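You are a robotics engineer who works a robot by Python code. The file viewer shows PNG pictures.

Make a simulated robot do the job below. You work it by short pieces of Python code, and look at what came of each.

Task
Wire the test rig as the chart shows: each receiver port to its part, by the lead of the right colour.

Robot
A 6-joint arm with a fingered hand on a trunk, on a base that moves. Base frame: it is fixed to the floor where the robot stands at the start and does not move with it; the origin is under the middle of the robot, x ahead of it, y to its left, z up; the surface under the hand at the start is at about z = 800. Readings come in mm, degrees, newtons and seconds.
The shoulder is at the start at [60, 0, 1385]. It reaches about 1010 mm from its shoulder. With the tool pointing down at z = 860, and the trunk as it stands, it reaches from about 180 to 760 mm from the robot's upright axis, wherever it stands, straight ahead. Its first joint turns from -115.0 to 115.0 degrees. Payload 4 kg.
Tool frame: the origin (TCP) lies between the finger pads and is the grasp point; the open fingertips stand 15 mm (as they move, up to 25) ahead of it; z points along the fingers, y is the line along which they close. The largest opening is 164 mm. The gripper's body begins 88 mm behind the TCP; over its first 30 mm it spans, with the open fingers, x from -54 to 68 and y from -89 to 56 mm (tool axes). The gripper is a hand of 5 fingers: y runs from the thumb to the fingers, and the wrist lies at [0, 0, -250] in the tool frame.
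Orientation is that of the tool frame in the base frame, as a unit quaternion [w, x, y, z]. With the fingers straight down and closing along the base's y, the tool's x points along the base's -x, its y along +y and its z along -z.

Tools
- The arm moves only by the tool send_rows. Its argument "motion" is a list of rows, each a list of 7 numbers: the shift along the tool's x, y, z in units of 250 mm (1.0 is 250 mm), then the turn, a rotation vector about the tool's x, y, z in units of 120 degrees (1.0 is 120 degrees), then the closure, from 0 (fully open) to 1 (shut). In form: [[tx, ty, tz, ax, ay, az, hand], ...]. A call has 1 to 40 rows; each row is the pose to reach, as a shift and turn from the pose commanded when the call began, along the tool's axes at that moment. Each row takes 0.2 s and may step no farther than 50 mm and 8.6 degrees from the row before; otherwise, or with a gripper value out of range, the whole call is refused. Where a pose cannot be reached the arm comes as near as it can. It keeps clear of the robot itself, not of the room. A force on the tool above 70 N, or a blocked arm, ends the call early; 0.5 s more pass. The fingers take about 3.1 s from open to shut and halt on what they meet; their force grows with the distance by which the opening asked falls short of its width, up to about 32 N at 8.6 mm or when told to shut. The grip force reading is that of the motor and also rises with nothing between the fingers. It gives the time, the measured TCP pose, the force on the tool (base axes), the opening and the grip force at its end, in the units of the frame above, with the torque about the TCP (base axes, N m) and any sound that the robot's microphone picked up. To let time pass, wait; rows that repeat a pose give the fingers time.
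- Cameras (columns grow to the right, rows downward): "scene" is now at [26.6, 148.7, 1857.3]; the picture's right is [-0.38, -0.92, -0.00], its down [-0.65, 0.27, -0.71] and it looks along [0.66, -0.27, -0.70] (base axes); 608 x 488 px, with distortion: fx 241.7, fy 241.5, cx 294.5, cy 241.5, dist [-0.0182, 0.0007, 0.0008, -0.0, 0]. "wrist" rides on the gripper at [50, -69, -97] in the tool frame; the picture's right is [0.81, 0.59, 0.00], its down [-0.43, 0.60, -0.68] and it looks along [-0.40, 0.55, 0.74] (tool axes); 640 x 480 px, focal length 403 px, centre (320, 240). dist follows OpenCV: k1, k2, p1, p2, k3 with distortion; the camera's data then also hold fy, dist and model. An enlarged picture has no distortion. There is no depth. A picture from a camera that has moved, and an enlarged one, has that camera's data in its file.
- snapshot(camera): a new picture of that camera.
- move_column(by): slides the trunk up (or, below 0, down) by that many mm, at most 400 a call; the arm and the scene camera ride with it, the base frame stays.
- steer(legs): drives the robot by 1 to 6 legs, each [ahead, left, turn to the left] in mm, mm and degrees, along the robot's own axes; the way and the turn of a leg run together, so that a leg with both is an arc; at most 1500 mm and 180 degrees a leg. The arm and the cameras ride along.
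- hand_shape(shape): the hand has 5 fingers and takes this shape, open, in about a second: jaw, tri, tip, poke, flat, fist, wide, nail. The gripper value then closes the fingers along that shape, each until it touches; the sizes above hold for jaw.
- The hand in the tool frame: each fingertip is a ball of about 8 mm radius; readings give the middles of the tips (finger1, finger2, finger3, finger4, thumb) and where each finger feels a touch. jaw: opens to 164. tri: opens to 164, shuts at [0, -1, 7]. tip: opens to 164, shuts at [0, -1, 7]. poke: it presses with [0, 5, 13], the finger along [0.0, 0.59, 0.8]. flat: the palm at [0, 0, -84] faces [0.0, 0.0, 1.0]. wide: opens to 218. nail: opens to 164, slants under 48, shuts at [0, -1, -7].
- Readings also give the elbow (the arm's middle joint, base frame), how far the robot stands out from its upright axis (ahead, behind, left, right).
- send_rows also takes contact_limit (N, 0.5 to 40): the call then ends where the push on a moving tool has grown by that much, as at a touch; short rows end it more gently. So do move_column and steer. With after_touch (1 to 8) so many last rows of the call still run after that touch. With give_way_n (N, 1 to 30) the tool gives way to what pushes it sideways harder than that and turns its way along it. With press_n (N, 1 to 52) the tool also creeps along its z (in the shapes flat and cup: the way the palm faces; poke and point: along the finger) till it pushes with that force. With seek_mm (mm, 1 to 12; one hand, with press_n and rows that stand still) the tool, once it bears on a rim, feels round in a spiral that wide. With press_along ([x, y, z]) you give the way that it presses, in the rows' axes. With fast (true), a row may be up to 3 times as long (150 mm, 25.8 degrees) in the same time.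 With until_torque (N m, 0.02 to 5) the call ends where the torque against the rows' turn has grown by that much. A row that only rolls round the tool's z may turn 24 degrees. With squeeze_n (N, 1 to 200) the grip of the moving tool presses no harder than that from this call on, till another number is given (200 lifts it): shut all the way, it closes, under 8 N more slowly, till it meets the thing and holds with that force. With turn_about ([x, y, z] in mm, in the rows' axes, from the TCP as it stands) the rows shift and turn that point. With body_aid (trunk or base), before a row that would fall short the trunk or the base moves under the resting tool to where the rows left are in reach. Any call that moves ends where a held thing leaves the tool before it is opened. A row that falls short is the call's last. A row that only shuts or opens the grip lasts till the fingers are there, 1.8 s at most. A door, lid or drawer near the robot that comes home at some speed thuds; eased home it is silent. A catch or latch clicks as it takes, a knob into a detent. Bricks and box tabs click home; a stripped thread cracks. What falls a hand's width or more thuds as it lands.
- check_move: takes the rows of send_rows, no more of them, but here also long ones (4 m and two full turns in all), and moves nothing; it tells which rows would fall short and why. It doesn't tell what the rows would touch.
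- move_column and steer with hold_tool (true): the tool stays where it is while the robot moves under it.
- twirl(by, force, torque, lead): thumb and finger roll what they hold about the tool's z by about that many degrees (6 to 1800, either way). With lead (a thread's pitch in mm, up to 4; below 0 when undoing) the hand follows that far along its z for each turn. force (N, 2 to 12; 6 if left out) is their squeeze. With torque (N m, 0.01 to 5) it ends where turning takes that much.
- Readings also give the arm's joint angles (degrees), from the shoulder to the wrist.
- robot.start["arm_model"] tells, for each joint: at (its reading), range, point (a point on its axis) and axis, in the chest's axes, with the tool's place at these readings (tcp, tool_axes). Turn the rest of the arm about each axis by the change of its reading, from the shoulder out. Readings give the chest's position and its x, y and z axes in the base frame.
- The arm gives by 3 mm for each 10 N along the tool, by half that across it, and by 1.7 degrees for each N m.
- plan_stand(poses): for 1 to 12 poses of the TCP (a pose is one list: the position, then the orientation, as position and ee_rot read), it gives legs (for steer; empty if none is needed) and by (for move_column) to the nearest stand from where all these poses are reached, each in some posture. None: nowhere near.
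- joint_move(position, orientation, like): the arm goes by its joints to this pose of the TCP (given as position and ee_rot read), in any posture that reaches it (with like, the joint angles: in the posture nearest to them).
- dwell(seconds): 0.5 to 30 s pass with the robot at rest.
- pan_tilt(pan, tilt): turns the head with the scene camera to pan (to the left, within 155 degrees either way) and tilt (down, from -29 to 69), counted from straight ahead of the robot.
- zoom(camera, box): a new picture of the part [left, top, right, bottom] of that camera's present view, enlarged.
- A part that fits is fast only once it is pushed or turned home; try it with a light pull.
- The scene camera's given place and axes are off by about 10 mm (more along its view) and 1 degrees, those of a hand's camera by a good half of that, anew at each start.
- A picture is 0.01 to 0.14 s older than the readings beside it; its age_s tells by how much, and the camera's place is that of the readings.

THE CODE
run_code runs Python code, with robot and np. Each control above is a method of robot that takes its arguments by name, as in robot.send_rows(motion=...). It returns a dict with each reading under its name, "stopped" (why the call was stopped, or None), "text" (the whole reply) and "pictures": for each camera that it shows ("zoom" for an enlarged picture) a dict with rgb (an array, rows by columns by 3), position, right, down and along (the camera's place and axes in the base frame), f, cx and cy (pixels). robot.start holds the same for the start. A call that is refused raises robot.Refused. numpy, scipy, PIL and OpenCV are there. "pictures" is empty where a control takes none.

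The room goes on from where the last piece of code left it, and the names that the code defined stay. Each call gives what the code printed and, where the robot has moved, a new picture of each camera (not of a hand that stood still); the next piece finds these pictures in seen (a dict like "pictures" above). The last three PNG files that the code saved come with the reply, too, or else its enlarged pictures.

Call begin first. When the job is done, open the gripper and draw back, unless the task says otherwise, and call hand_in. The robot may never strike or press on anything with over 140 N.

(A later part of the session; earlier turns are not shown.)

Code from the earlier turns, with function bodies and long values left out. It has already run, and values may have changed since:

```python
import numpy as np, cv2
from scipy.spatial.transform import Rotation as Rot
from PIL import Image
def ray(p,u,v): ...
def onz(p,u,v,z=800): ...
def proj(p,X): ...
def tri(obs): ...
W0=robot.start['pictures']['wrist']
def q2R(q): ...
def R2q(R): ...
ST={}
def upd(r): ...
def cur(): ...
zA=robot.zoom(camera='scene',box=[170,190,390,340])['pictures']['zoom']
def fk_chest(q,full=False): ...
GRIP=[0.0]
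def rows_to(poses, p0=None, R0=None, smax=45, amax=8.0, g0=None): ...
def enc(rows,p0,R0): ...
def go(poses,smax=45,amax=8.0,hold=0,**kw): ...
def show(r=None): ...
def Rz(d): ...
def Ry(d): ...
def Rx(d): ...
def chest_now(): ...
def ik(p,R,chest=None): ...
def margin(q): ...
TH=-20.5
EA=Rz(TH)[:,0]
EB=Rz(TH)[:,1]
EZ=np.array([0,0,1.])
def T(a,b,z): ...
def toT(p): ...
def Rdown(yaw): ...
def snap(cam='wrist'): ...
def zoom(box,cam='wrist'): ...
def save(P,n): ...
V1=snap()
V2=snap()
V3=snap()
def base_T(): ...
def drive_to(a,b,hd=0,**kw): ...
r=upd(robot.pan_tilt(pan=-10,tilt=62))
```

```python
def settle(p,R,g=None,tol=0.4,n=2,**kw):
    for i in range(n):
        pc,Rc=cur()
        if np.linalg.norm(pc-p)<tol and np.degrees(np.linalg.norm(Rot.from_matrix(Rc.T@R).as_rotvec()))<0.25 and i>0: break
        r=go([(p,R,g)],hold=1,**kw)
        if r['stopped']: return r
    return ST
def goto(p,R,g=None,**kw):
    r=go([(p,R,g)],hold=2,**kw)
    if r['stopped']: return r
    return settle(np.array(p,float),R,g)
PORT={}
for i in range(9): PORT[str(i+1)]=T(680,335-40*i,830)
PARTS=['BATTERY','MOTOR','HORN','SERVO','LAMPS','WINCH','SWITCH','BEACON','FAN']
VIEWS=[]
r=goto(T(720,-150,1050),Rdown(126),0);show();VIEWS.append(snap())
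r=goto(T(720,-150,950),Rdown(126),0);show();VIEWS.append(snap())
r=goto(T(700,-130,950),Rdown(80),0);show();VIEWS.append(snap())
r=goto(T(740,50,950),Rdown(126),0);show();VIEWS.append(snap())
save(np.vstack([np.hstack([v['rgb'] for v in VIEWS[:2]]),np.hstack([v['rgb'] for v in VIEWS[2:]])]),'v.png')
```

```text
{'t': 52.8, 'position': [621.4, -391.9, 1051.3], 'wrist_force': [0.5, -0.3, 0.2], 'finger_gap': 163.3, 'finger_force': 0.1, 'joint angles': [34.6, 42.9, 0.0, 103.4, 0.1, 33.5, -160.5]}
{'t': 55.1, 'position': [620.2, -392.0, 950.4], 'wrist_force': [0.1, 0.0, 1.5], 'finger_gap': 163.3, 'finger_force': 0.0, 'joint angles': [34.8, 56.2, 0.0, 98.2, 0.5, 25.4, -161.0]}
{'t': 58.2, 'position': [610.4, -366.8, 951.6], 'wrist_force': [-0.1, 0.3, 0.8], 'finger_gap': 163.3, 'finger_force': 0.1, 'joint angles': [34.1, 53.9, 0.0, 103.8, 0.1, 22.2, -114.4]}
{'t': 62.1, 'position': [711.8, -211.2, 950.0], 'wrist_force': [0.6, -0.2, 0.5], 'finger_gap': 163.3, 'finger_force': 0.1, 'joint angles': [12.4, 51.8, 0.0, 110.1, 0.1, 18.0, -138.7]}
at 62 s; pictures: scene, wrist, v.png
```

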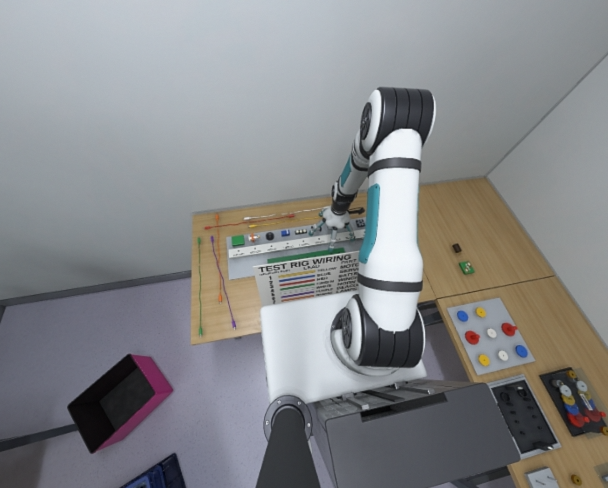

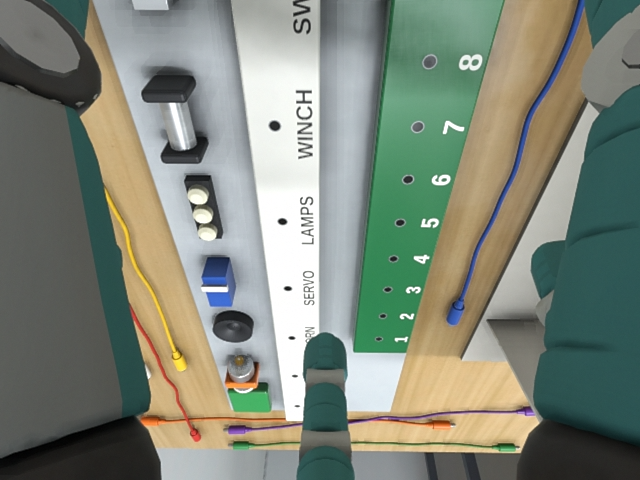

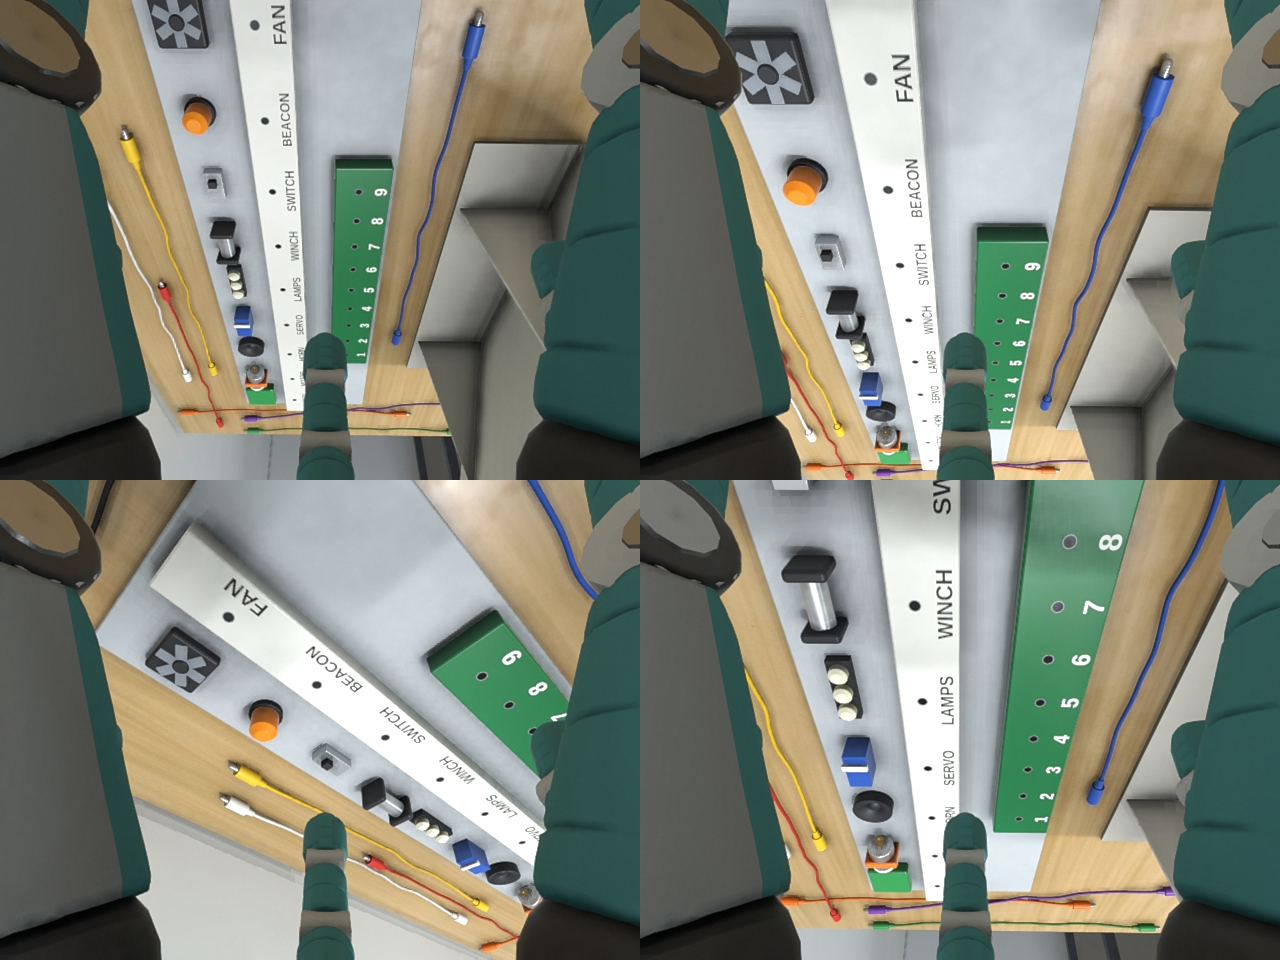

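```python
A,B,C,D=VIEWS[:4]
for n,obs in dict(FAN=[(A,254,25),(B,230,79),(C,228,137)],p9=[(A,358,192),(B,365,266),(C,482,196)],WINCH=[(A,278,246),(B,268,320),(C,440,299),(D,274,125)],p8=[(A,356,221),(B,363,296),(C,509,225),(D,430,62)],p1=[(D,378,338),(A,347,354)],BAT=[(D,297,406),(A,295,399)]).items():
    X,e=tri(obs);print(n,toT(X),np.array(e))
def dist_seg(P,A,B):
    t=np.clip((P-A)@(B-A)/((B-A)@(B-A)),0,1);return np.linalg.norm(P-(A+t*(B-A)))
for (a,b,z,yaw) in [(740,200,940,126),(740,330,940,100),(720,350,940,36),(720,480,940,-30),(740,330,940,-54),(740,170,940,-54),(760,30,940,-90),(720,-30,940,-30)]:
    r=goto(T(a,b,z),Rdown(yaw),0);show();VIEWS.append(snap())
    if r['stopped']:break
vs=[cv2.resize(v['rgb'],(480,360)) for v in VIEWS[4:]]
save(np.vstack([np.hstack(vs[:4]),np.hstack(vs[4:8])]),'v.png')
```

```text
FAN [ 771.15 -143.07  807.3 ] [2.72 1.3  1.99]
p9 [680.    14.64 810.31] [3.28 1.05 3.28]
WINCH [767.14  82.54 817.36] [1.79 1.98 5.41 2.35]
p8 [680.04  42.84 820.75] [2.17 1.51 4.76 1.52]
p1 [679.   321.01 808.42] [0.5 0.5]
BAT [762.09 386.88 849.31] [1.26 1.26]
{'t': 64.8, 'position': [762.5, -74.0, 939.2], 'wrist_force': [0.0, 0.0, -0.4], 'finger_gap': 163.3, 'finger_force': 0.0, 'joint angles': [-6.0, 52.8, 0.0, 110.8, -0.5, 16.4, -119.5]}
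{'t': 67.3, 'position': [809.3, 49.4, 938.8], 'wrist_force': [-0.3, 0.2, 0.4], 'finger_gap': 163.3, 'finger_force': 0.0, 'joint angles': [-21.5, 55.0, 0.0, 104.8, 0.1, 20.0, -78.2]}
{'t': 70.4, 'position': [796.3, 75.1, 940.6], 'wrist_force': [-0.8, 0.3, -1.0], 'finger_gap': 163.3, 'finger_force': 0.1, 'joint angles': [-24.5, 53.8, 0.0, 107.3, 0.4, 18.4, -12.0]}
{'t': 73.8, 'position': [841.6, 197.9, 939.6], 'wrist_force': [-1.2, -0.6, 0.2], 'finger_gap': 163.3, 'finger_force': 0.1, 'joint angles': [-37.0, 59.2, 0.0, 93.4, 0.4, 27.2, 67.0]}
{'t': 76.5, 'position': [809.4, 49.1, 939.2], 'wrist_force': [0.0, -0.3, 0.0], 'finger_gap': 163.3, 'finger_force': 0.0, 'joint angles': [-21.3, 54.9, 0.0, 104.8, 0.7, 20.0, 74.8]}
{'t': 79.1, 'position': [752.2, -99.5, 941.1], 'wrist_force': [-0.4, -0.2, 0.2], 'finger_gap': 163.3, 'finger_force': 0.1, 'joint angles': [-2.2, 52.3, 0.0, 111.5, 1.2, 16.1, 55.1]}
{'t': 81.9, 'position': [722.1, -238.6, 940.6], 'wrist_force': [0.0, -0.2, 0.6], 'finger_gap': 163.3, 'finger_force': 0.1, 'joint angles': [14.3, 54.8, 0.0, 104.8, -0.4, 20.2, 76.4]}
{'t': 85.4, 'position': [664.4, -279.7, 941.1], 'wrist_force': [-0.8, 0.5, 0.0], 'finger_gap': 163.3, 'finger_force': 0.1, 'joint angles': [22.6, 53.4, 0.0, 108.6, 0.4, 18.0, 7.2]}
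at 85 s; pictures: scene, wrist, v.png
```

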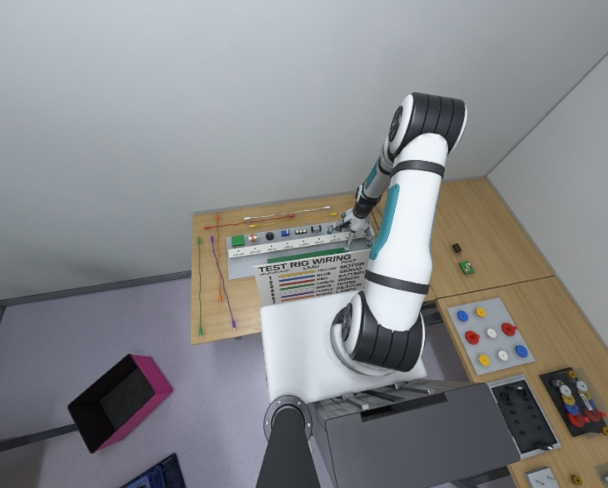

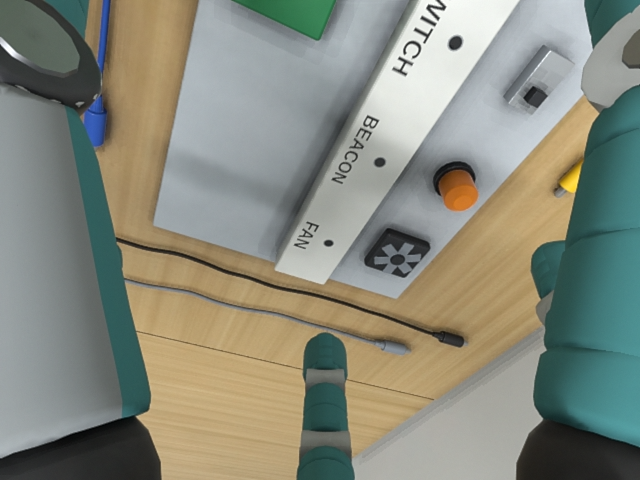

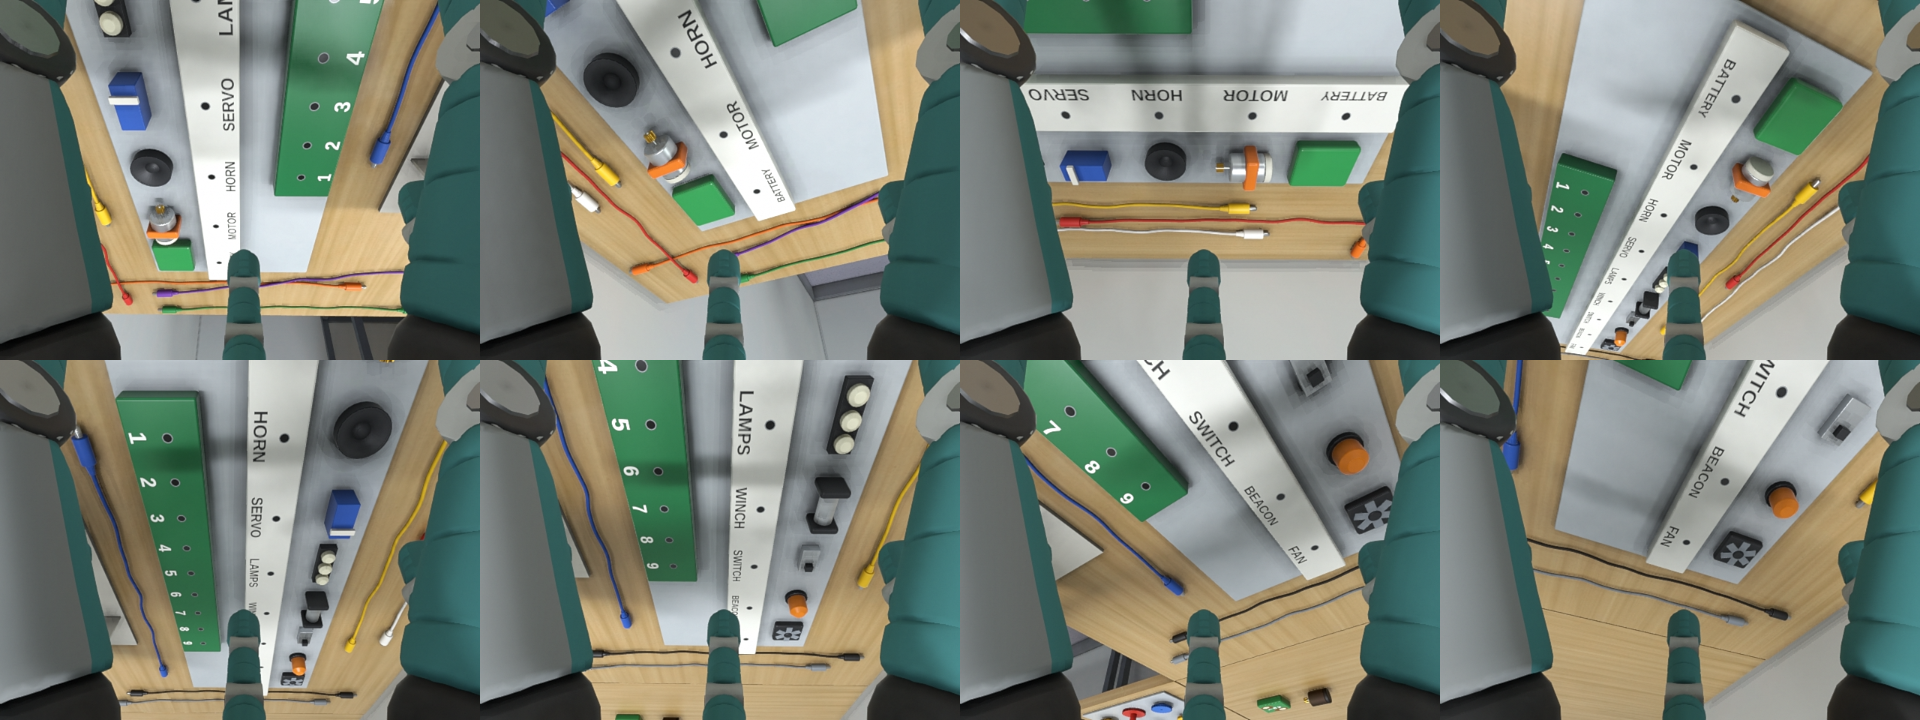

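```python
from scipy.optimize import least_squares
from scipy import ndimage as ndi
def blob(img,u,v,w=12):
    g=cv2.cvtColor(img,cv2.COLOR_RGB2GRAY).astype(float)
    u0,v0=int(round(u)),int(round(v))
    if u0-w<0 or v0-w<0 or u0+w>=g.shape[1] or v0+w>=g.shape[0]: return None
    s=g[v0-w:v0+w+1,u0-w:u0+w+1]
    s4=cv2.resize(s,None,fx=4,fy=4,interpolation=cv2.INTER_CUBIC)
    sm=cv2.GaussianBlur(s4,(0,0),4);yy,xx=np.mgrid[:s4.shape[0],:s4.shape[1]]
    c=(s4.shape[0]-1)/2
    m=sm+np.where(np.hypot(xx-c,yy-c)>16,999,0);iy,ix=np.unravel_index(m.argmin(),m.shape)
    lo=sm[iy,ix];bg=np.median(s4)
    if bg-lo<25: return None
    lab,n=ndi.label(s4<(lo+bg)/2);k=lab[iy,ix]
    if k==0: return None
    M=lab==k
    if M[0].any() or M[-1].any() or M[:,0].any() or M[:,-1].any(): return None
    return np.array([u0-w+(xx[M].mean()+.5)/4-.5,v0-w+(yy[M].mean()+.5)/4-.5]),M.sum()/16
k=4/3
seeds={0:dict(FAN=(254,25),BEACON=(264,121),SWITCH=(272,192),WINCH=(278,246),LAMPS=(283,290),SERVO=(286,325),**{'9':(358,192),'8':(356,221),'7':(354,246),'6':(352,269),'5':(351,290)}),
1:dict(FAN=(230,79),BEACON=(248,190),SWITCH=(260,265),WINCH=(268,320),**{'9':(365,266),'8':(363,296),'7':(360,321)}),
2:dict(FAN=(228,137),BEACON=(317,205),SWITCH=(385,258),WINCH=(440,299),LAMPS=(484,334),**{'9':(482,196),'8':(509,225)}),
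3:dict(WINCH=(274,125),LAMPS=(282,221),SERVO=(288,288),HORN=(292,338),**{'6':(408,179),'5':(400,222),'4':(393,259),'3':(388,289),'2':(383,316),'1':(378,338)})}
sm={4:dict(SERVO=(205,106),HORN=(211,177),MOTOR=(216,226),BATTERY=(219,262),**{'3':(314,106),'2':(307,146),'1':(301,177)}),
5:dict(HORN=(675-480,52),MOTOR=(723-480,134),BATTERY=(757-480,191)),
6:dict(SERVO=(1066-960,115),HORN=(1159-960,116),MOTOR=(1252-960,116),BATTERY=(1346-960,116)),
7:dict(BATTERY=(1735-1440,99),MOTOR=(1694-1440,167),HORN=(1663-1440,215),SERVO=(1641-1440,251),**{'1':(1585-1440,193),'2':(1577-1440,215),'3':(1571-1440,235)}),
8:dict(HORN=(284,438-360),SERVO=(276,518-360),LAMPS=(270,573-360),**{'1':(167,438-360),'2':(175,482-360),'3':(181,518-360),'4':(187,548-360),'5':(192,573-360)}),
9:dict(LAMPS=(770-480,425-360),WINCH=(760-480,510-360),SWITCH=(754-480,567-360),**{'5':(651-480,425-360),'6':(658-480,471-360),'7':(664-480,509-360),'8':(669-480,540-360),'9':(673-480,566-360)}),
10:dict(SWITCH=(1233-960,426-360),BEACON=(1281-960,496-360),FAN=(1314-960,547-360),**{'7':(1070-960,411-360),'8':(1111-960,452-360),'9':(1145-960,486-360)}),
11:dict(SWITCH=(1781-1440,392-360),BEACON=(1724-1440,482-360),FAN=(1686-1440,542-360))}
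for i,d in sm.items(): seeds[i]={n:(u*k,v*k) for n,(u,v) in d.items()}
OBS=[]
for i,d in seeds.items():
    for n,(u,v) in d.items():
        b=blob(VIEWS[i]['rgb'],u,v)
        if b is None: print('miss',i,n);continue
        OBS.append((i,n,b[0]))
NAMES=[str(i) for i in range(1,10)]+PARTS
def corr(P,c):
    Q=dict(P);Rc=np.c_[P['right'],P['down'],P['along']];U,_,Vt=np.linalg.svd(Rc);Rc=U@Vt
    R2=Rc@Rot.from_rotvec(np.radians(c[3:6])).as_matrix()
    Q['position']=P['position']+Rc@c[:3];Q['right'],Q['down'],Q['along']=R2.T
    return Q
def res(x,fs=False):
    X=x[6:60].reshape(-1,3);cams={i:corr(VIEWS[i],x[:6]) for i in seeds}
    if fs:
        for c in cams.values(): c['f']=c['f']*(1+x[60]/100)
    return np.concatenate([proj(cams[i],X[NAMES.index(n)])-uv-0.5 for i,n,uv in OBS])
x0=np.r_[np.zeros(6),np.ravel([T(680,320-38*i,812) for i in range(9)]+[T(770,460-75*i,812) for i in range(9)])]
for fs in (False,True):
    s=least_squares(res,np.r_[x0,0] if fs else x0,loss='soft_l1',args=(fs,))
    print(s.x[:6],s.x[60:],np.std(s.fun))
    if not fs: s0=s
for n,X in zip(NAMES,s0.x[6:60].reshape(-1,3)): print(n,toT(X))
e=s0.fun.reshape(-1,2)
for i in seeds: print(i,np.mean([e[j] for j,o in enumerate(OBS) if o[0]==i],0),np.std([e[j] for j,o in enumerate(OBS) if o[0]==i],0))
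```

```text
miss 9 8
miss 9 9
[ -2.89  32.19 -27.65  -0.51  -0.14  -0.27] [] 0.6693226173591503
[ -2.91  30.71 -27.29  -0.54  -0.14  -0.26] [0.44] 0.6660519981628062
1 [683.52 314.11 864.76]
2 [683.71 276.13 864.7 ]
3 [683.84 238.2  864.59]
4 [683.9  200.18 864.58]
5 [684.27 161.99 864.88]
6 [684.59 123.92 865.1 ]
7 [684.82  85.91 865.57]
8 [684.9   47.78 865.88]
9 [685.1    9.85 865.96]
BATTERY [768.7  466.76 864.85]
MOTOR [769.05 390.35 864.62]
HORN [769.35 314.21 864.54]
SERVO [769.82 237.87 864.61]
LAMPS [770.27 162.1  864.97]
WINCH [770.79  86.08 865.18]
SWITCH [771.1    9.58 865.6 ]
BEACON [771.28 -66.27 866.37]
FAN [ 771.52 -141.73  866.36]
0 [ 0.04 -0.33] [0.28 0.13]
1 [ 0.66 -0.25] [0.22 0.14]
2 [-1.26  0.55] [0.2  0.39]
3 [0.48 0.2 ] [0.16 0.13]
4 [0.12 0.12] [0.24 0.46]
5 [-1.85 -0.22] [0.23 0.36]
6 [0.74 0.62] [0.87 0.25]
7 [-1.19 -0.3 ] [0.08 0.53]
8 [0.63 0.03] [0.28 0.29]
9 [0.16 0.2 ] [0.16 0.52]
10 [-0.6   0.14] [0.32 0.36]
11 [ 0.46 -0.93] [0.06 0.5 ]
at 85 s; pictures: none, as the robot has not moved
```

```python
def tilt(R,az,deg):
    # lean the tool so that its z swings toward table azimuth az
    d=Rz(az)@EA;ax=np.cross(-EZ,d);return Rot.from_rotvec(ax*np.radians(deg)).as_matrix()@R
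def rest(s=0.5): return upd(robot.dwell(seconds=s))
for (a,b,z,yaw,az,dg) in [(740,-30,960,-54,90,35),(740,150,960,-54,90,35),(740,150,960,36,180,25),(740,150,960,126,-90,35),(740,20,960,126,-90,35),(740,-130,960,126,90,20)]:
    R=tilt(Rdown(yaw),az,dg);q=ik(T(a,b,z),R);print(q[0])
    r=goto(T(a,b,z),R,0);rest();show();VIEWS.append(snap())
    if r['stopped']:break
CC=s0.x[:6].copy();PX=s0.x[6:60].reshape(-1,3).copy()
Rct=cur()[1].T@np.c_[VIEWS[-1]['right'],VIEWS[-1]['down'],VIEWS[-1]['along']];print(Rct, cur()[1].T@(VIEWS[-1]['position']-cur()[0]))
CC[:3]+=Rct.T@[0,0,42.4];PX[:,2]-=42.4
vs=[]
for i in range(12,len(VIEWS)):
    im=VIEWS[i]['rgb'].copy();c=corr(VIEWS[i],CC)
    for n,X in zip(NAMES,PX):
        u,v=proj(c,X)
        if 0<u<640 and 0<v<480: cv2.circle(im,(int(u),int(v)),10,(255,0,0),1)
    vs.append(im)
save(np.vstack([np.hstack(vs[:3]),np.hstack(vs[3:6])]),'v.png')
```

```text
[35.63 63.97  0.   88.26 34.71 55.24 -8.61]
{'t': 89.7, 'position': [681.4, -288.1, 961.6], 'wrist_force': [-0.1, -0.1, -0.2], 'finger_gap': 163.3, 'finger_force': 0.0, 'joint angles': [35.5, 63.9, 0.0, 88.2, 34.6, 55.6, -8.6]}
[ 17.51  57.59   0.   105.23  53.56  42.88 -11.67]
{'t': 93.4, 'position': [744.2, -119.4, 961.6], 'wrist_force': [0.1, -0.1, -0.4], 'finger_gap': 163.3, 'finger_force': 0.1, 'joint angles': [17.7, 57.4, 0.0, 105.5, 53.9, 42.7, -12.1]}
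[  0.16  61.14   0.    89.53   0.01  54.23 -36.02]
{'t': 98.2, 'position': [745.1, -119.2, 962.1], 'wrist_force': [-0.3, 0.1, -0.4], 'finger_gap': 163.3, 'finger_force': 0.1, 'joint angles': [0.2, 60.7, 0.0, 90.0, 0.2, 54.1, -36.2]}
[-17.46  57.81   0.   105.12 -53.47  42.85 -60.12]
{'t': 103.2, 'position': [747.1, -119.1, 961.1], 'wrist_force': [-0.2, -0.1, 0.0], 'finger_gap': 163.3, 'finger_force': 0.1, 'joint angles': [-17.4, 57.6, 0.0, 105.3, -53.8, 42.8, -60.0]}
[ -1.5   56.46   0.   109.08 -69.04  37.79 -59.85]
{'t': 106.6, 'position': [701.2, -240.9, 960.5], 'wrist_force': [-0.7, -0.7, -0.1], 'finger_gap': 163.3, 'finger_force': 0.1, 'joint angles': [-1.5, 56.2, 0.0, 109.4, -69.2, 37.4, -59.6]}
[ 39.    62.46   0.    84.76  21.28  47.61 178.66]
{'t': 110.6, 'position': [655.7, -366.7, 960.5], 'wrist_force': [0.5, -0.7, 0.8], 'finger_gap': 163.3, 'finger_force': 0.0, 'joint angles': [35.0, 59.2, 0.0, 90.1, 15.8, 40.8, -172.8]}
[[ 0.81 -0.43 -0.4 ]
 [ 0.59  0.6   0.55]
 [ 0.   -0.68  0.74]] [ 51.29 -68.98 -97.16]
at 111 s; pictures: scene, wrist, v.png
```

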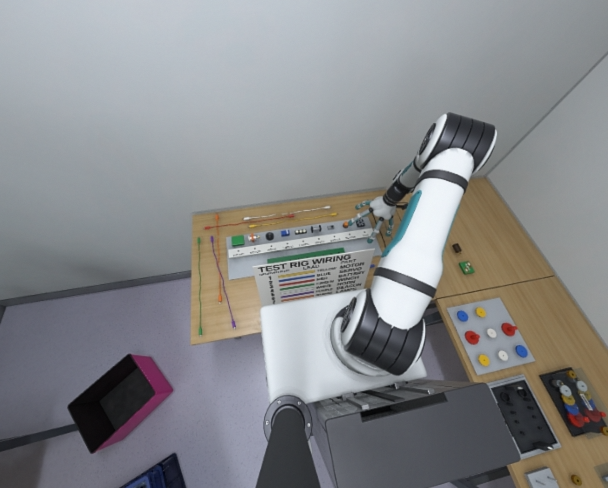

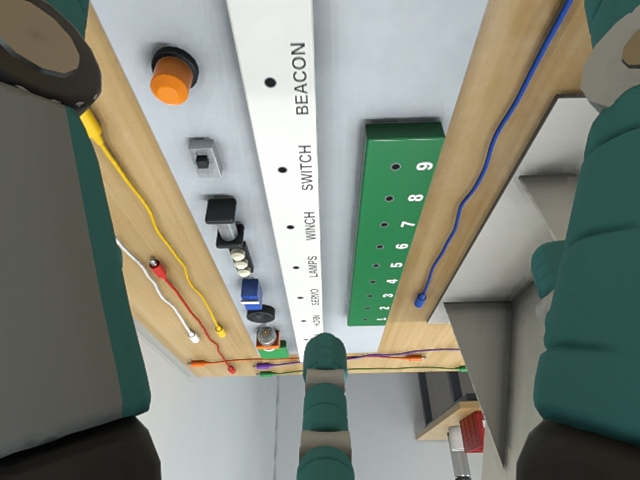

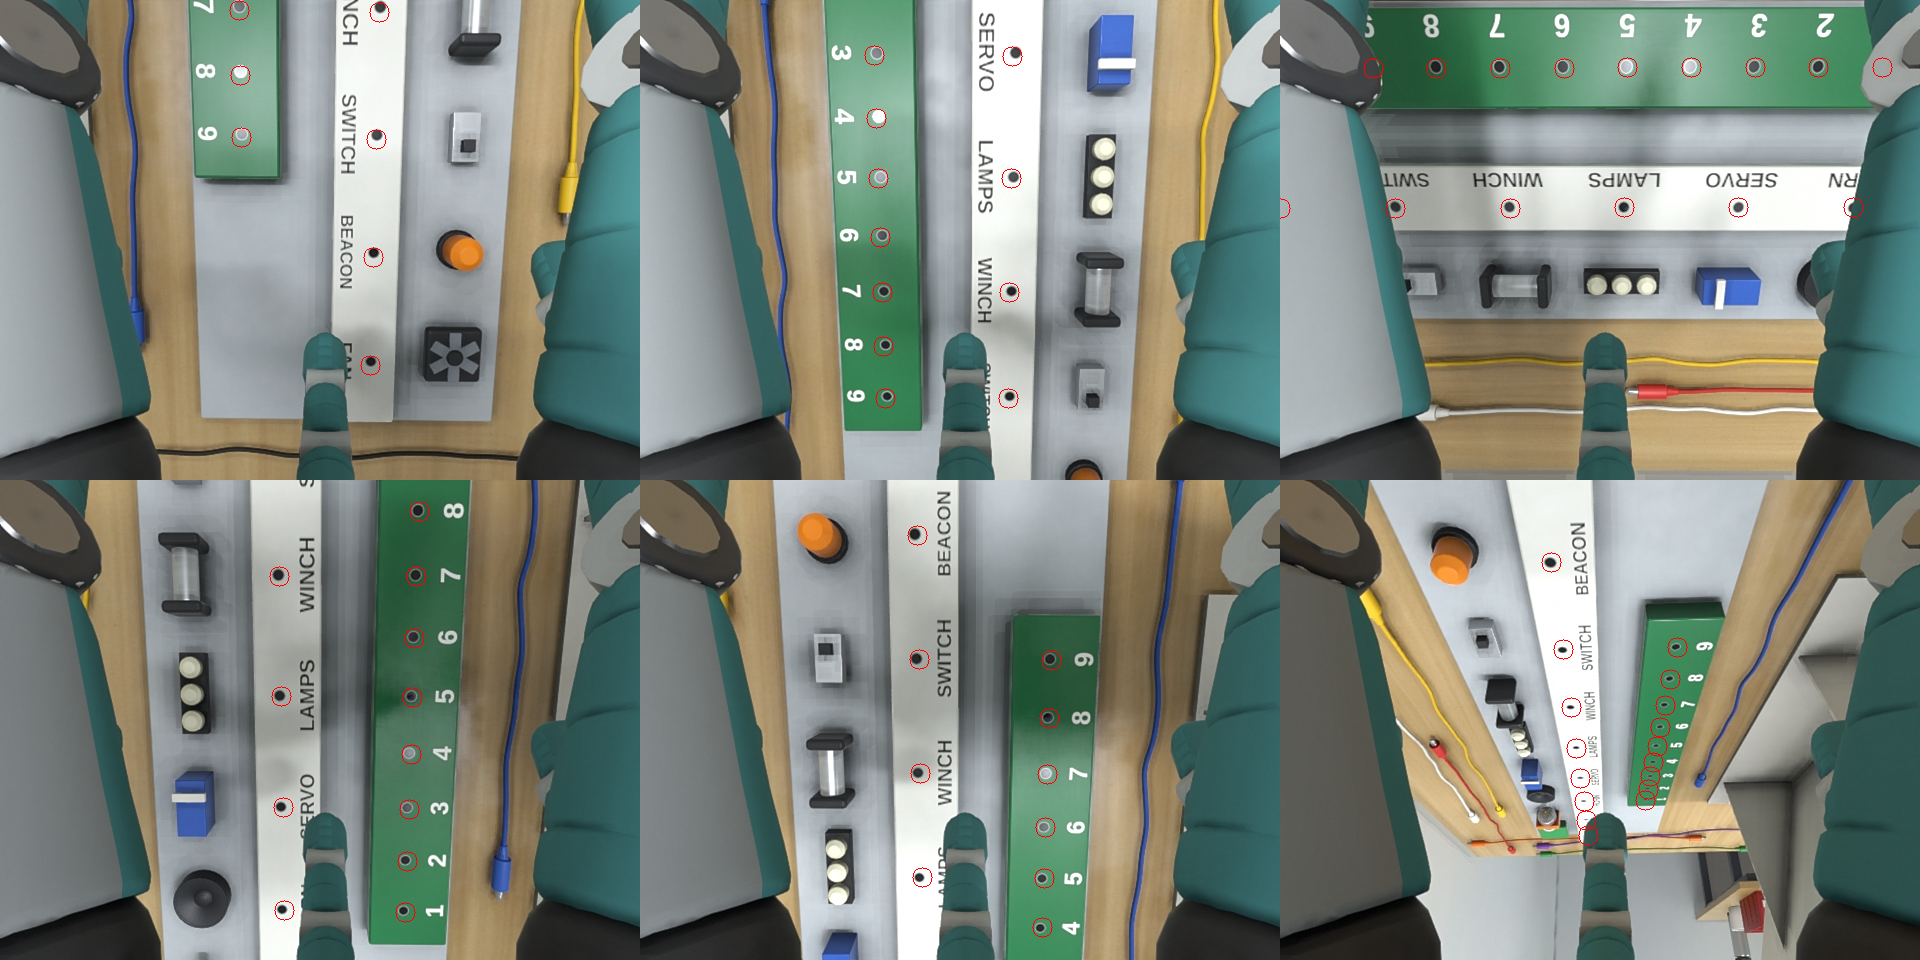

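```python
for i in range(12,len(VIEWS)):
    c=corr(VIEWS[i],CC);seeds[i]={}
    for n,X in zip(NAMES,PX):
        u,v=proj(c,X)
        if 100<u<560 and 0<v<470 and not(i==17 and v>270):
            b=blob(VIEWS[i]['rgb'],u,v)
            if b is not None and np.linalg.norm(b[0]-[u,v])<6: OBS.append((i,n,b[0]))
def ports_from(x):
    a,b,z,th,da,db,pitch=x
    e=Rz(th)@EB;f=Rz(th)@EA;o=T(a,b,z)
    return np.array([o-e*pitch*(i-4) for i in range(9)]+[o+f*da+e*db-e*2*pitch*(i-4) for i in range(9)])
def res2(x):
    X=ports_from(x[6:13]);cams={i:corr(VIEWS[i],x[:6]) for i in seeds}
    return np.concatenate([proj(cams[i],X[NAMES.index(n)])-uv-0.5 for i,n,uv in OBS])
s=least_squares(res2,np.r_[CC,684,162,823,0.3,86,0,38],loss='soft_l1')
print(s.x,np.std(s.fun));CC=s.x[:6].copy();PX=ports_from(s.x[6:13]);PORT=dict(zip(NAMES,PX))
e=s.fun.reshape(-1,2)
for i in seeds: print(i,np.mean([e[j] for j,o in enumerate(OBS) if o[0]==i],0),np.std([e[j] for j,o in enumerate(OBS) if o[0]==i],0))
print('cam offset tool',Rct@CC[:3])
def snapc():
    return corr(snap(),CC)
def zoomc(box): return corr(zoom(box),CC)
r=goto(T(640,-200,960),Rdown(110),0)
R=tilt(Rdown(126),-90,30)
r=goto(T(520,-200,880),R,0);rest();show()
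P1=snapc()
```

```text
[ -1.45   4.55   2.31  -0.59  -0.36  -0.43 684.76 161.81 824.69   0.35  85.81  -0.03  38.01] 0.9629445239799737
0 [-0.1  -0.81] [0.5 0.3]
1 [-0.1  -1.12] [0.22 0.36]
2 [-1.96  0.57] [0.48 0.08]
3 [-0.16  0.34] [0.23 0.13]
4 [-0.76  0.41] [0.44 0.26]
5 [-2.79  0.01] [0.55 0.12]
6 [0.18 0.71] [0.95 0.18]
7 [-1.31 -0.03] [0.26 0.29]
8 [0.62 0.51] [0.28 0.14]
9 [0.26 0.05] [0.2 0.2]
10 [-0.64 -1.49] [0.4  0.15]
11 [ 1.11 -2.  ] [0.06 0.67]
12 [-0.05  2.02] [0.1  0.17]
13 [-1.98 -0.12] [0.34 0.07]
14 [1.03 0.27] [0.07 0.23]
15 [ 0.84 -0.2 ] [0.25 0.46]
16 [ 1.15 -0.42] [0.44 0.68]
17 [0.61 0.44] [0.08 0.23]
cam offset tool [-4.06  3.11 -1.37]
{'t': 117.0, 'position': [417.2, -367.5, 879.1], 'wrist_force': [0.5, 0.4, -0.8], 'finger_gap': 163.3, 'finger_force': 0.1, 'joint angles': [43.7, 64.1, 0.0, 122.8, -141.0, 34.7, -27.1]}
at 117 s; pictures: scene, wrist
```

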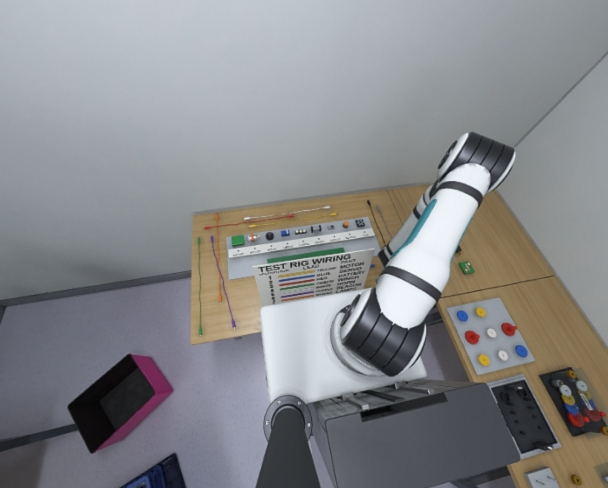

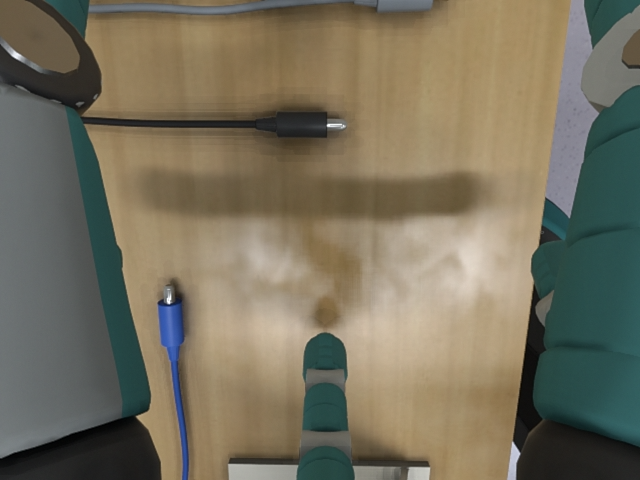

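```python
Pz=zoomc([245,85,355,167])
cV=lambda P:corr(P,CC)
print('chart top R',[toT(tri(o)[0]) for o in [[(cV(V1),507,326),(cV(V3),230,380)]]],tri([(cV(V1),507,326),(cV(V3),230,380)])[1])
X,e=tri([(cV(V1),517,126),(cV(V3),349,178)]);print('foot FR',toT(X),e)
X,e=tri([(cV(V1),418,124),(cV(V3),259,140),(cV(VIEWS[0]),473,142),(P1,229,463)]);print('foot BR',toT(X),e)
X,e=tri([(cV(V1),379,327),(cV(VIEWS[3]),462,357)]);print('foot BL',toT(X),e)
print('table edge',toT(onz(P1,570,0)),toT(onz(P1,510,470)))
```

```text
chart top R [array([ 559.09,  -25.86, 1086.89])] [np.float64(0.22710352045201154), np.float64(0.22710352045184873)]
foot FR [460.42 -36.45 809.2 ] [np.float64(0.49769202633659504), np.float64(0.4976920263364826)]
foot BR [576.39 -33.82 803.29] [np.float64(0.24257383020194212), np.float64(2.1195254227806846), np.float64(1.5563915552028762), np.float64(0.9213802861323179)]
foot BL [578.39 385.94 801.21] [np.float64(1.384794451319308), np.float64(1.3847944513194543)]
table edge [ 409.23 -284.56  800.  ] [406.48 -27.11 800.  ]
at 117 s; pictures: 143_zoom.png
```

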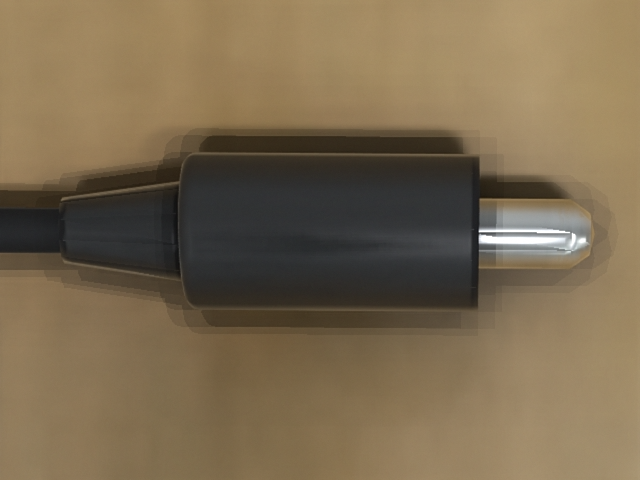

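```python
zc=806.5
pts=dict(tip=(595,233),face=(478,232),rear=(180,230),relief=(61,230),b1=(330,153),b2=(330,309),p1=(520,199),p2=(520,269),c1=(30,209),c2=(30,252),r1=(178,183),r2=(178,277),s1=(62,197),s2=(62,263))
Q={k:toT(onz(Pz,u,v,zc)) for k,(u,v) in pts.items()}
for k,v in Q.items(): print(k,v)
d=lambda a,b:np.linalg.norm(Q[a]-Q[b])
print('pin',d('tip','face'),'body',d('face','rear'),'relief',d('rear','relief'),'dia',d('b1','b2'),'pin d',d('p1','p2'),'cable',d('c1','c2'),d('r1','r2'),d('s1','s2'))
```

```text
tip [ 510.37 -228.74  806.5 ]
face [ 519.97 -228.77  806.5 ]
rear [ 544.44 -228.8   806.5 ]
relief [ 554.23 -228.74  806.5 ]
b1 [ 532.09 -234.9   806.5 ]
b2 [ 532.15 -222.58  806.5 ]
p1 [ 516.56 -231.38  806.5 ]
p2 [ 516.48 -225.86  806.5 ]
c1 [ 556.72 -230.39  806.5 ]
c2 [ 556.84 -226.99  806.5 ]
r1 [ 544.53 -232.49  806.5 ]
r2 [ 544.68 -225.06  806.5 ]
s1 [ 554.06 -231.34  806.5 ]
s2 [ 554.23 -226.13  806.5 ]
pin 9.595657676325805 body 24.4718001321119 relief 9.787570736710773 dia 12.320685658040265 pin d 5.527341188080658 cable 3.402156801594477 7.42871400205702 5.220129588596743
at 117 s; pictures: none, as the robot has not moved
```

```python
from scipy.spatial import cKDTree
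pts=[]
for b in np.arange(-36,392,6):
    for s_ in np.linspace(0,1,50): pts.append(T(466+s_*(562-466),b,805+s_*(1088-805)))
    for a in np.arange(460,579,6): pts.append(T(a,b,805))
for b in np.arange(30,330,6):
    for s_ in np.linspace(0,1,30): pts.append(T(577+s_*(522-577),b,805+s_*(975-805)))
CHT=cKDTree(np.array(pts))
def arm_spheres(p,R,q,chest=None,hand_r=100):
    c,C=chest or chest_now()
    _,_,J=fk_chest(q,True);J=[c+C@j for j in J]
    S=[]
    for A,B,ra,rb in [(J[1],J[2],75,75),(J[2],J[3],75,60),(J[3],J[4],60,52),(J[4],p-100*R[:,2],52,58)]:
        for s_ in np.linspace(0,1,9): S.append((A+(B-A)*s_,ra+(rb-ra)*s_))
    S.append((p+R@[50,-69,-105],28))
    return S
def finger_spheres(p,R,rad):
    S=[]
    for az,r_ in zip((-18,54,126,198,-90),rad):
        e=np.array([np.cos(np.radians(az)),np.sin(np.radians(az)),0])
        for s_ in np.linspace(0,1,5):
            S.append((p+R@(e*(r_+(55-r_)*s_+ 12*np.sin(np.pi*s_))+[0,0,7-95*s_-(17*(1-s_) if r_>100 else 0)]),9+5*s_))
    return S
def clear(p,R,rad=(116,25,25,116,25),chest=None):
    qs=ik(p,R,chest)
    if not qs: return None
    S=arm_spheres(p,R,qs[0],chest)+finger_spheres(p,R,rad)
    X=np.array([s[0] for s in S]);r_=np.array([s[1] for s in S])
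    return (CHT.query(X)[0]-r_).min()
OPEN=(90,)*5
print(clear(*cur(),OPEN))
p,R=cur()
r=go([(T(560,-240,930),Rdown(120),0),(T(640,-240,1150),Rdown(90),0)]);show()
```

```text
4.922654827844227
{'t': 118.5, 'position': [434.0, -406.1, 913.1], 'wrist_force': [-0.3, -0.8, 0.8], 'finger_gap': 163.3, 'finger_force': 0.1, 'joint angles': [51.5, 55.8, 0.0, 114.0, -71.1, 7.1, -103.1]}
at 118 s; pictures: scene, wrist
```

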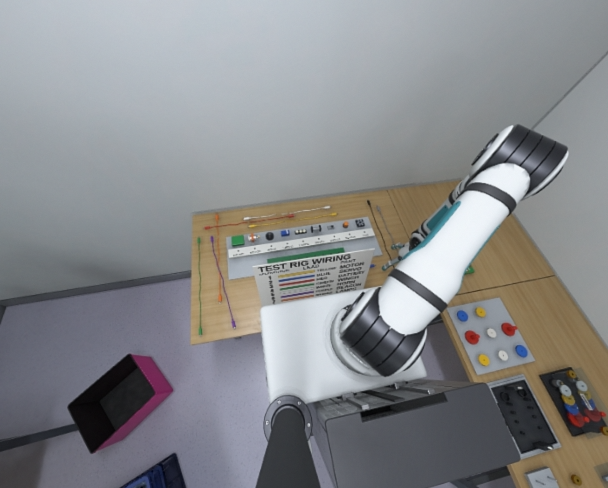

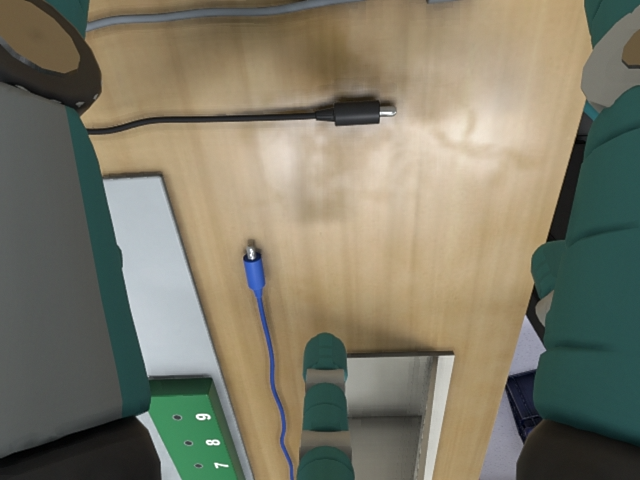

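```python
print(r['text']);print(r.keys())
```

```text
t: 118.5
position: [434.0, -406.1, 913.1]
ee_rot: [-0.043, -0.101, 0.991, -0.079]
wrist_force: [-0.3, -0.8, 0.8]
torque: [0.01, 0.0, 0.02]
finger_gap: 163.3
finger_force: 0.1
shape: jaw
fingertips: [[86.2, -27.7, 6.5], [52.8, 73.1, 6.7], [-53.3, 73.5, 7.1], [-85.7, -27.6, 7.3], [-0.2, -90.5, 5.2]]
joint angles: [51.5, 55.8, 0.0, 114.0, -71.1, 7.1, -103.1]
elbow: [418.2, -260.1, 1549.4]
out of reach, approached as far as the arm can: row 3 (row 3: the arm can't take that pose from this posture; short by 8.0 mm and 3.0 degrees)
joints allow a turn about the tool's z of: [280.0, -70.0]
trunk travel left (down, up): [-913.0, 77.0]
robot x, y, heading: [266.1, 62.3, -20.3]
stands out: [421.0, 319.0, 308.0, 472.0]
chest position: [262.4, 60.0, 1385.4]
chest axes: [[0.9376, -0.3478, -0.001], [0.3478, 0.9376, 0.0008], [0.0006, -0.0011, 1.0]]
head pan, tilt: [-10.1, 61.9]
dict_keys(['stopped', 'text', 't', 'position', 'ee_rot', 'wrist_force', 'torque', 'finger_gap', 'finger_force', 'shape', 'fingertips', 'joint angles', 'elbow', 'out of reach, approached as far as the arm can', "joints allow a turn about the tool's z of", 'trunk travel left (down, up)', 'robot x, y, heading', 'stands out', 'chest position', 'chest axes', 'head pan, tilt', 'pictures'])
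at 118 s; pictures: none, as the robot has not moved
```

```python
def qnow(): return np.array(ST['joint angles'],float)
def fk(q,chest=None):
    c,C=chest or chest_now();p,R=fk_chest(q);U,_,Vt=np.linalg.svd(C@R);return c+C@p,U@Vt
def ik_near(p,R,q0,chest=None):
    qs=ik(p,R,chest)
    if not qs: return None
    out=[]
    for q in qs:
        q=q.copy()
        for i in (4,6): q[i]=q0[i]+((q[i]-q0[i]+180)%360-180)
        out.append(q)
    return min(out,key=lambda q:np.abs(q-q0).sum())
RAD=[OPEN]
def check(rows,q0=None,chest=None):
    q=qnow() if q0 is None else q0;m=1e9;cl=1e9;st=0
    for p,R,g in rows:
        q2=ik_near(p,R,q,chest)
        if q2 is None: return dict(ok=False,why='reach',at=toT(p))
        st=max(st,np.abs(q2-q).max());q=q2;m=min(m,margin(q));cl=min(cl,clear(p,R,RAD[0],chest))
    return dict(ok=bool(m>1 and st<40 and cl>8),margin=round(m,1),step=round(st,1),clear=round(cl,1),q=q)
class Halt(Exception): pass
def run_rows(rows,force=False,quiet=False,**kw):
    c=check(rows)
    if not c['ok'] and not force: raise Halt(str(c))
    r=None
    while rows:
        p0,R0=cur();n=0
        while n<min(40,len(rows)) and np.linalg.norm(Rot.from_matrix(R0.T@rows[n][1]).as_rotvec())<np.radians(100): n+=1
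        ch,rows=rows[:n],rows[n:]
        if rows: ch=ch[:39] if len(ch)==40 and False else ch
        r=upd(robot.send_rows(motion=enc(ch,p0,R0),**kw));GRIP[0]=ch[-1][2]
        oor=[k for k in r if k.startswith('out of reach')]
        if oor: raise Halt(r[oor[0]])
        if r['stopped']:
            if 'contact_limit' in kw or 'press_n' in kw:
                if not quiet: print('stop:',r['stopped'])
                break
            raise Halt('stopped: '+str(r['stopped']))
        if rows:
            # bridge from the measured pose
            pm,Rm=cur();rows=rows_to([rows[0]],p0=pm,R0=Rm)+rows[1:]
    return r
def go(poses,smax=45,amax=8.0,hold=0,**kw):
    rows=rows_to(poses,smax=smax,amax=amax);rows+=[rows[-1]]*hold
    return run_rows(rows,**kw)
def jrows(q0,q1,g,chest=None,smax=40,amax=7.5,jmax=12):
    n=max(1,int(np.ceil(np.abs(q1-q0).max()/jmax)))
    while True:
        P=[fk(q0+(q1-q0)*s,chest) for s in np.linspace(0,1,n+1)]
        if all(np.linalg.norm(P[i+1][0]-P[i][0])<smax and np.degrees(np.linalg.norm(Rot.from_matrix(P[i][1].T@P[i+1][1]).as_rotvec()))<amax for i in range(n)): break
        n+=1
    return [(p,R,g) for p,R in P[1:]]
def goj(p,R,br=0,**kw):
    q1=ik(p,R)[br];rows=jrows(qnow(),q1,GRIP[0])
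    print('zmin',min(r[0][2] for r in rows))
    return run_rows(rows,**kw)
r=goj(T(640,-240,1050),Rdown(90));show()
r=go([(T(700,-200,1250),tilt(Rdown(60),0,35),0)]);show()
r=upd(robot.hand_shape(shape='tip'));GRIP[0]=0;RAD[0]=(116,90,90,116,90)
z_=EA*0.6+EB*0.8;x_=-EZ;R=np.c_[x_,np.cross(z_,x_),z_]
print(ik(T(760,330,1500),R))
z_=EA*0.6+EB*0.8;x_=EZ;R=np.c_[x_,np.cross(z_,x_),z_]
print(ik(T(760,330,1500),R))
z_=EA*0.6+EB*0.8;y_=EZ;R=np.c_[np.cross(y_,z_),y_,z_]
print(ik(T(760,330,1500),R),toT(seen['scene']['position']))
```

```text
zmin 933.4507968060716
{'t': 120.5, 'position': [515.6, -447.3, 1050.0], 'wrist_force': [0.6, 0.2, 0.6], 'finger_gap': 163.3, 'finger_force': 0.1, 'joint angles': [47.5, 42.9, 0.0, 103.8, -0.2, 33.4, -137.2]}
{'t': 122.2, 'position': [584.1, -429.7, 1250.4], 'wrist_force': [0.0, -0.4, 0.0], 'finger_gap': 163.3, 'finger_force': 0.0, 'joint angles': [52.4, 14.7, 0.0, 120.9, 55.0, 34.0, -156.6]}
[array([  3.53,  -6.53,   0.  , 138.44, 113.85,  65.76, 132.86]), array([  3.53,  -6.53,   0.  , 138.44, -66.15, -65.76, -47.14])]
[array([  3.53,  -6.53,   0.  , 138.44, 113.85,  65.76, -47.14]), array([  3.53,  -6.53,   0.  , 138.44, -66.15, -65.76, 132.86])]
[array([   3.53,   -6.53,    0.  ,  138.44,  113.85,   65.76, -137.14]), array([  3.53,  -6.53,   0.  , 138.44, -66.15, -65.76,  42.86])] [ 236.33  319.92 1832.3 ]
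at 123 s; pictures: scene, wrist
```

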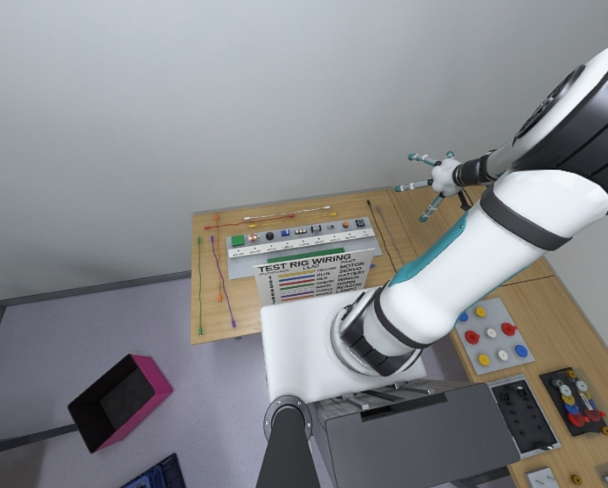

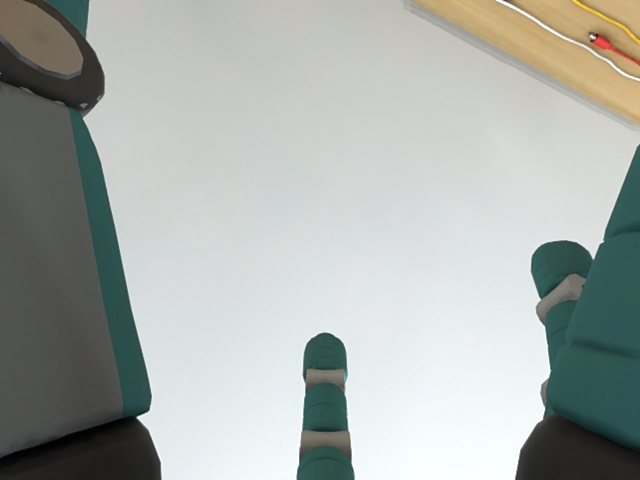

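```python
z_=EA*0.6+EB*0.8;up=(EZ*0.6-0.8*(EA*0.8-EB*0.6));y_=up/np.linalg.norm(up);Rs=np.c_[np.cross(y_,z_),y_,z_]
ps=T(760,420,1450)
print(ik(ps,Rs)[0],ik(ps,Rs@Rz(90))[0])
r=goj(ps,Rs@Rz(90));show()
r=upd(robot.pan_tilt(pan=3,tilt=38))
def grip(g,n=3,**kw):
    p,R=cur()
    r=upd(robot.send_rows(motion=[[0,0,0,0,0,0,float(g)]]*n,**kw));GRIP[0]=g;return r
def zat(X,w,cam='scene'):
    S=snap(cam);
    if cam=='wrist': S=corr(S,CC)
    u,v=proj(S,X);h=w*0.78
    Z=zoom([u-w,v-h,u+w,v+h],cam)
    return corr(Z,CC) if cam=='wrist' else Z
grip(0.91);print(ST['fingertips'])
HS=[zat(cur()[0]-cur()[1][:,2]*70,55)]
r=upd(robot.hand_shape(shape='jaw'));GRIP[0]=0;grip(0.91);print(ST['fingertips'])
HS.append(zat(cur()[0]-cur()[1][:,2]*70,55));Wj=snapc()
r=go([(ps,Rs,None)],hold=2)
HS.append(zat(cur()[0]-cur()[1][:,2]*70,55))
r=upd(robot.hand_shape(shape='tip'));GRIP[0]=0;grip(0.91)
HS.append(zat(cur()[0]-cur()[1][:,2]*70,55))
save(np.vstack([np.hstack([h['rgb'] for h in HS[:2]]),np.hstack([h['rgb'] for h in HS[:1:-1]])]),'v.png');save(Wj,'wj.png')
```

```text
[-12.14   1.17   0.   139.5  131.83  61.35 155.01] [ -12.14    1.17    0.    139.5   131.83   61.35 -114.99]
zmin 1257.357884261438
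{'t': 128.4, 'position': [856.7, 126.5, 1450.2], 'wrist_force': [0.7, -0.6, 0.2], 'finger_gap': 163.3, 'finger_force': 0.1, 'joint angles': [-11.8, 0.5, 0.0, 139.7, 131.3, 60.8, -114.5]}
[[112.4, -36.0, -11.7], [7.5, 11.0, 5.8], [-8.2, 10.0, 6.2], [-111.5, -35.9, -11.2], [-0.3, -15.2, 5.7]]
[[13.1, -4.0, 5.7], [8.8, 11.8, 5.4], [-8.0, 10.7, 6.3], [-13.4, -4.2, 6.0], [0.1, -14.9, 5.5]]
Traceback (most recent call last):
  File "code22", line 20, in <module>
    r=go([(ps,Rs,None)],hold=2)
  File "code21", line 46, in go
    return run_rows(rows,**kw)
  File "code21", line 25, in run_rows
    if not c['ok'] and not force: raise Halt(str(c))
                                  ^^^^^^^^^^^^^^^^^^
Halt: {'ok': False, 'margin': np.float64(-32.6), 'step': np.float64(7.5), 'clear': np.float64(275.1), 'q': array([ -11.86,    1.11,    0.  ,  139.28,  131.47,   61.37, -204.58])}
at 138 s; pictures: scene, wrist, 154_zoom.png, 158_zoom.png
```

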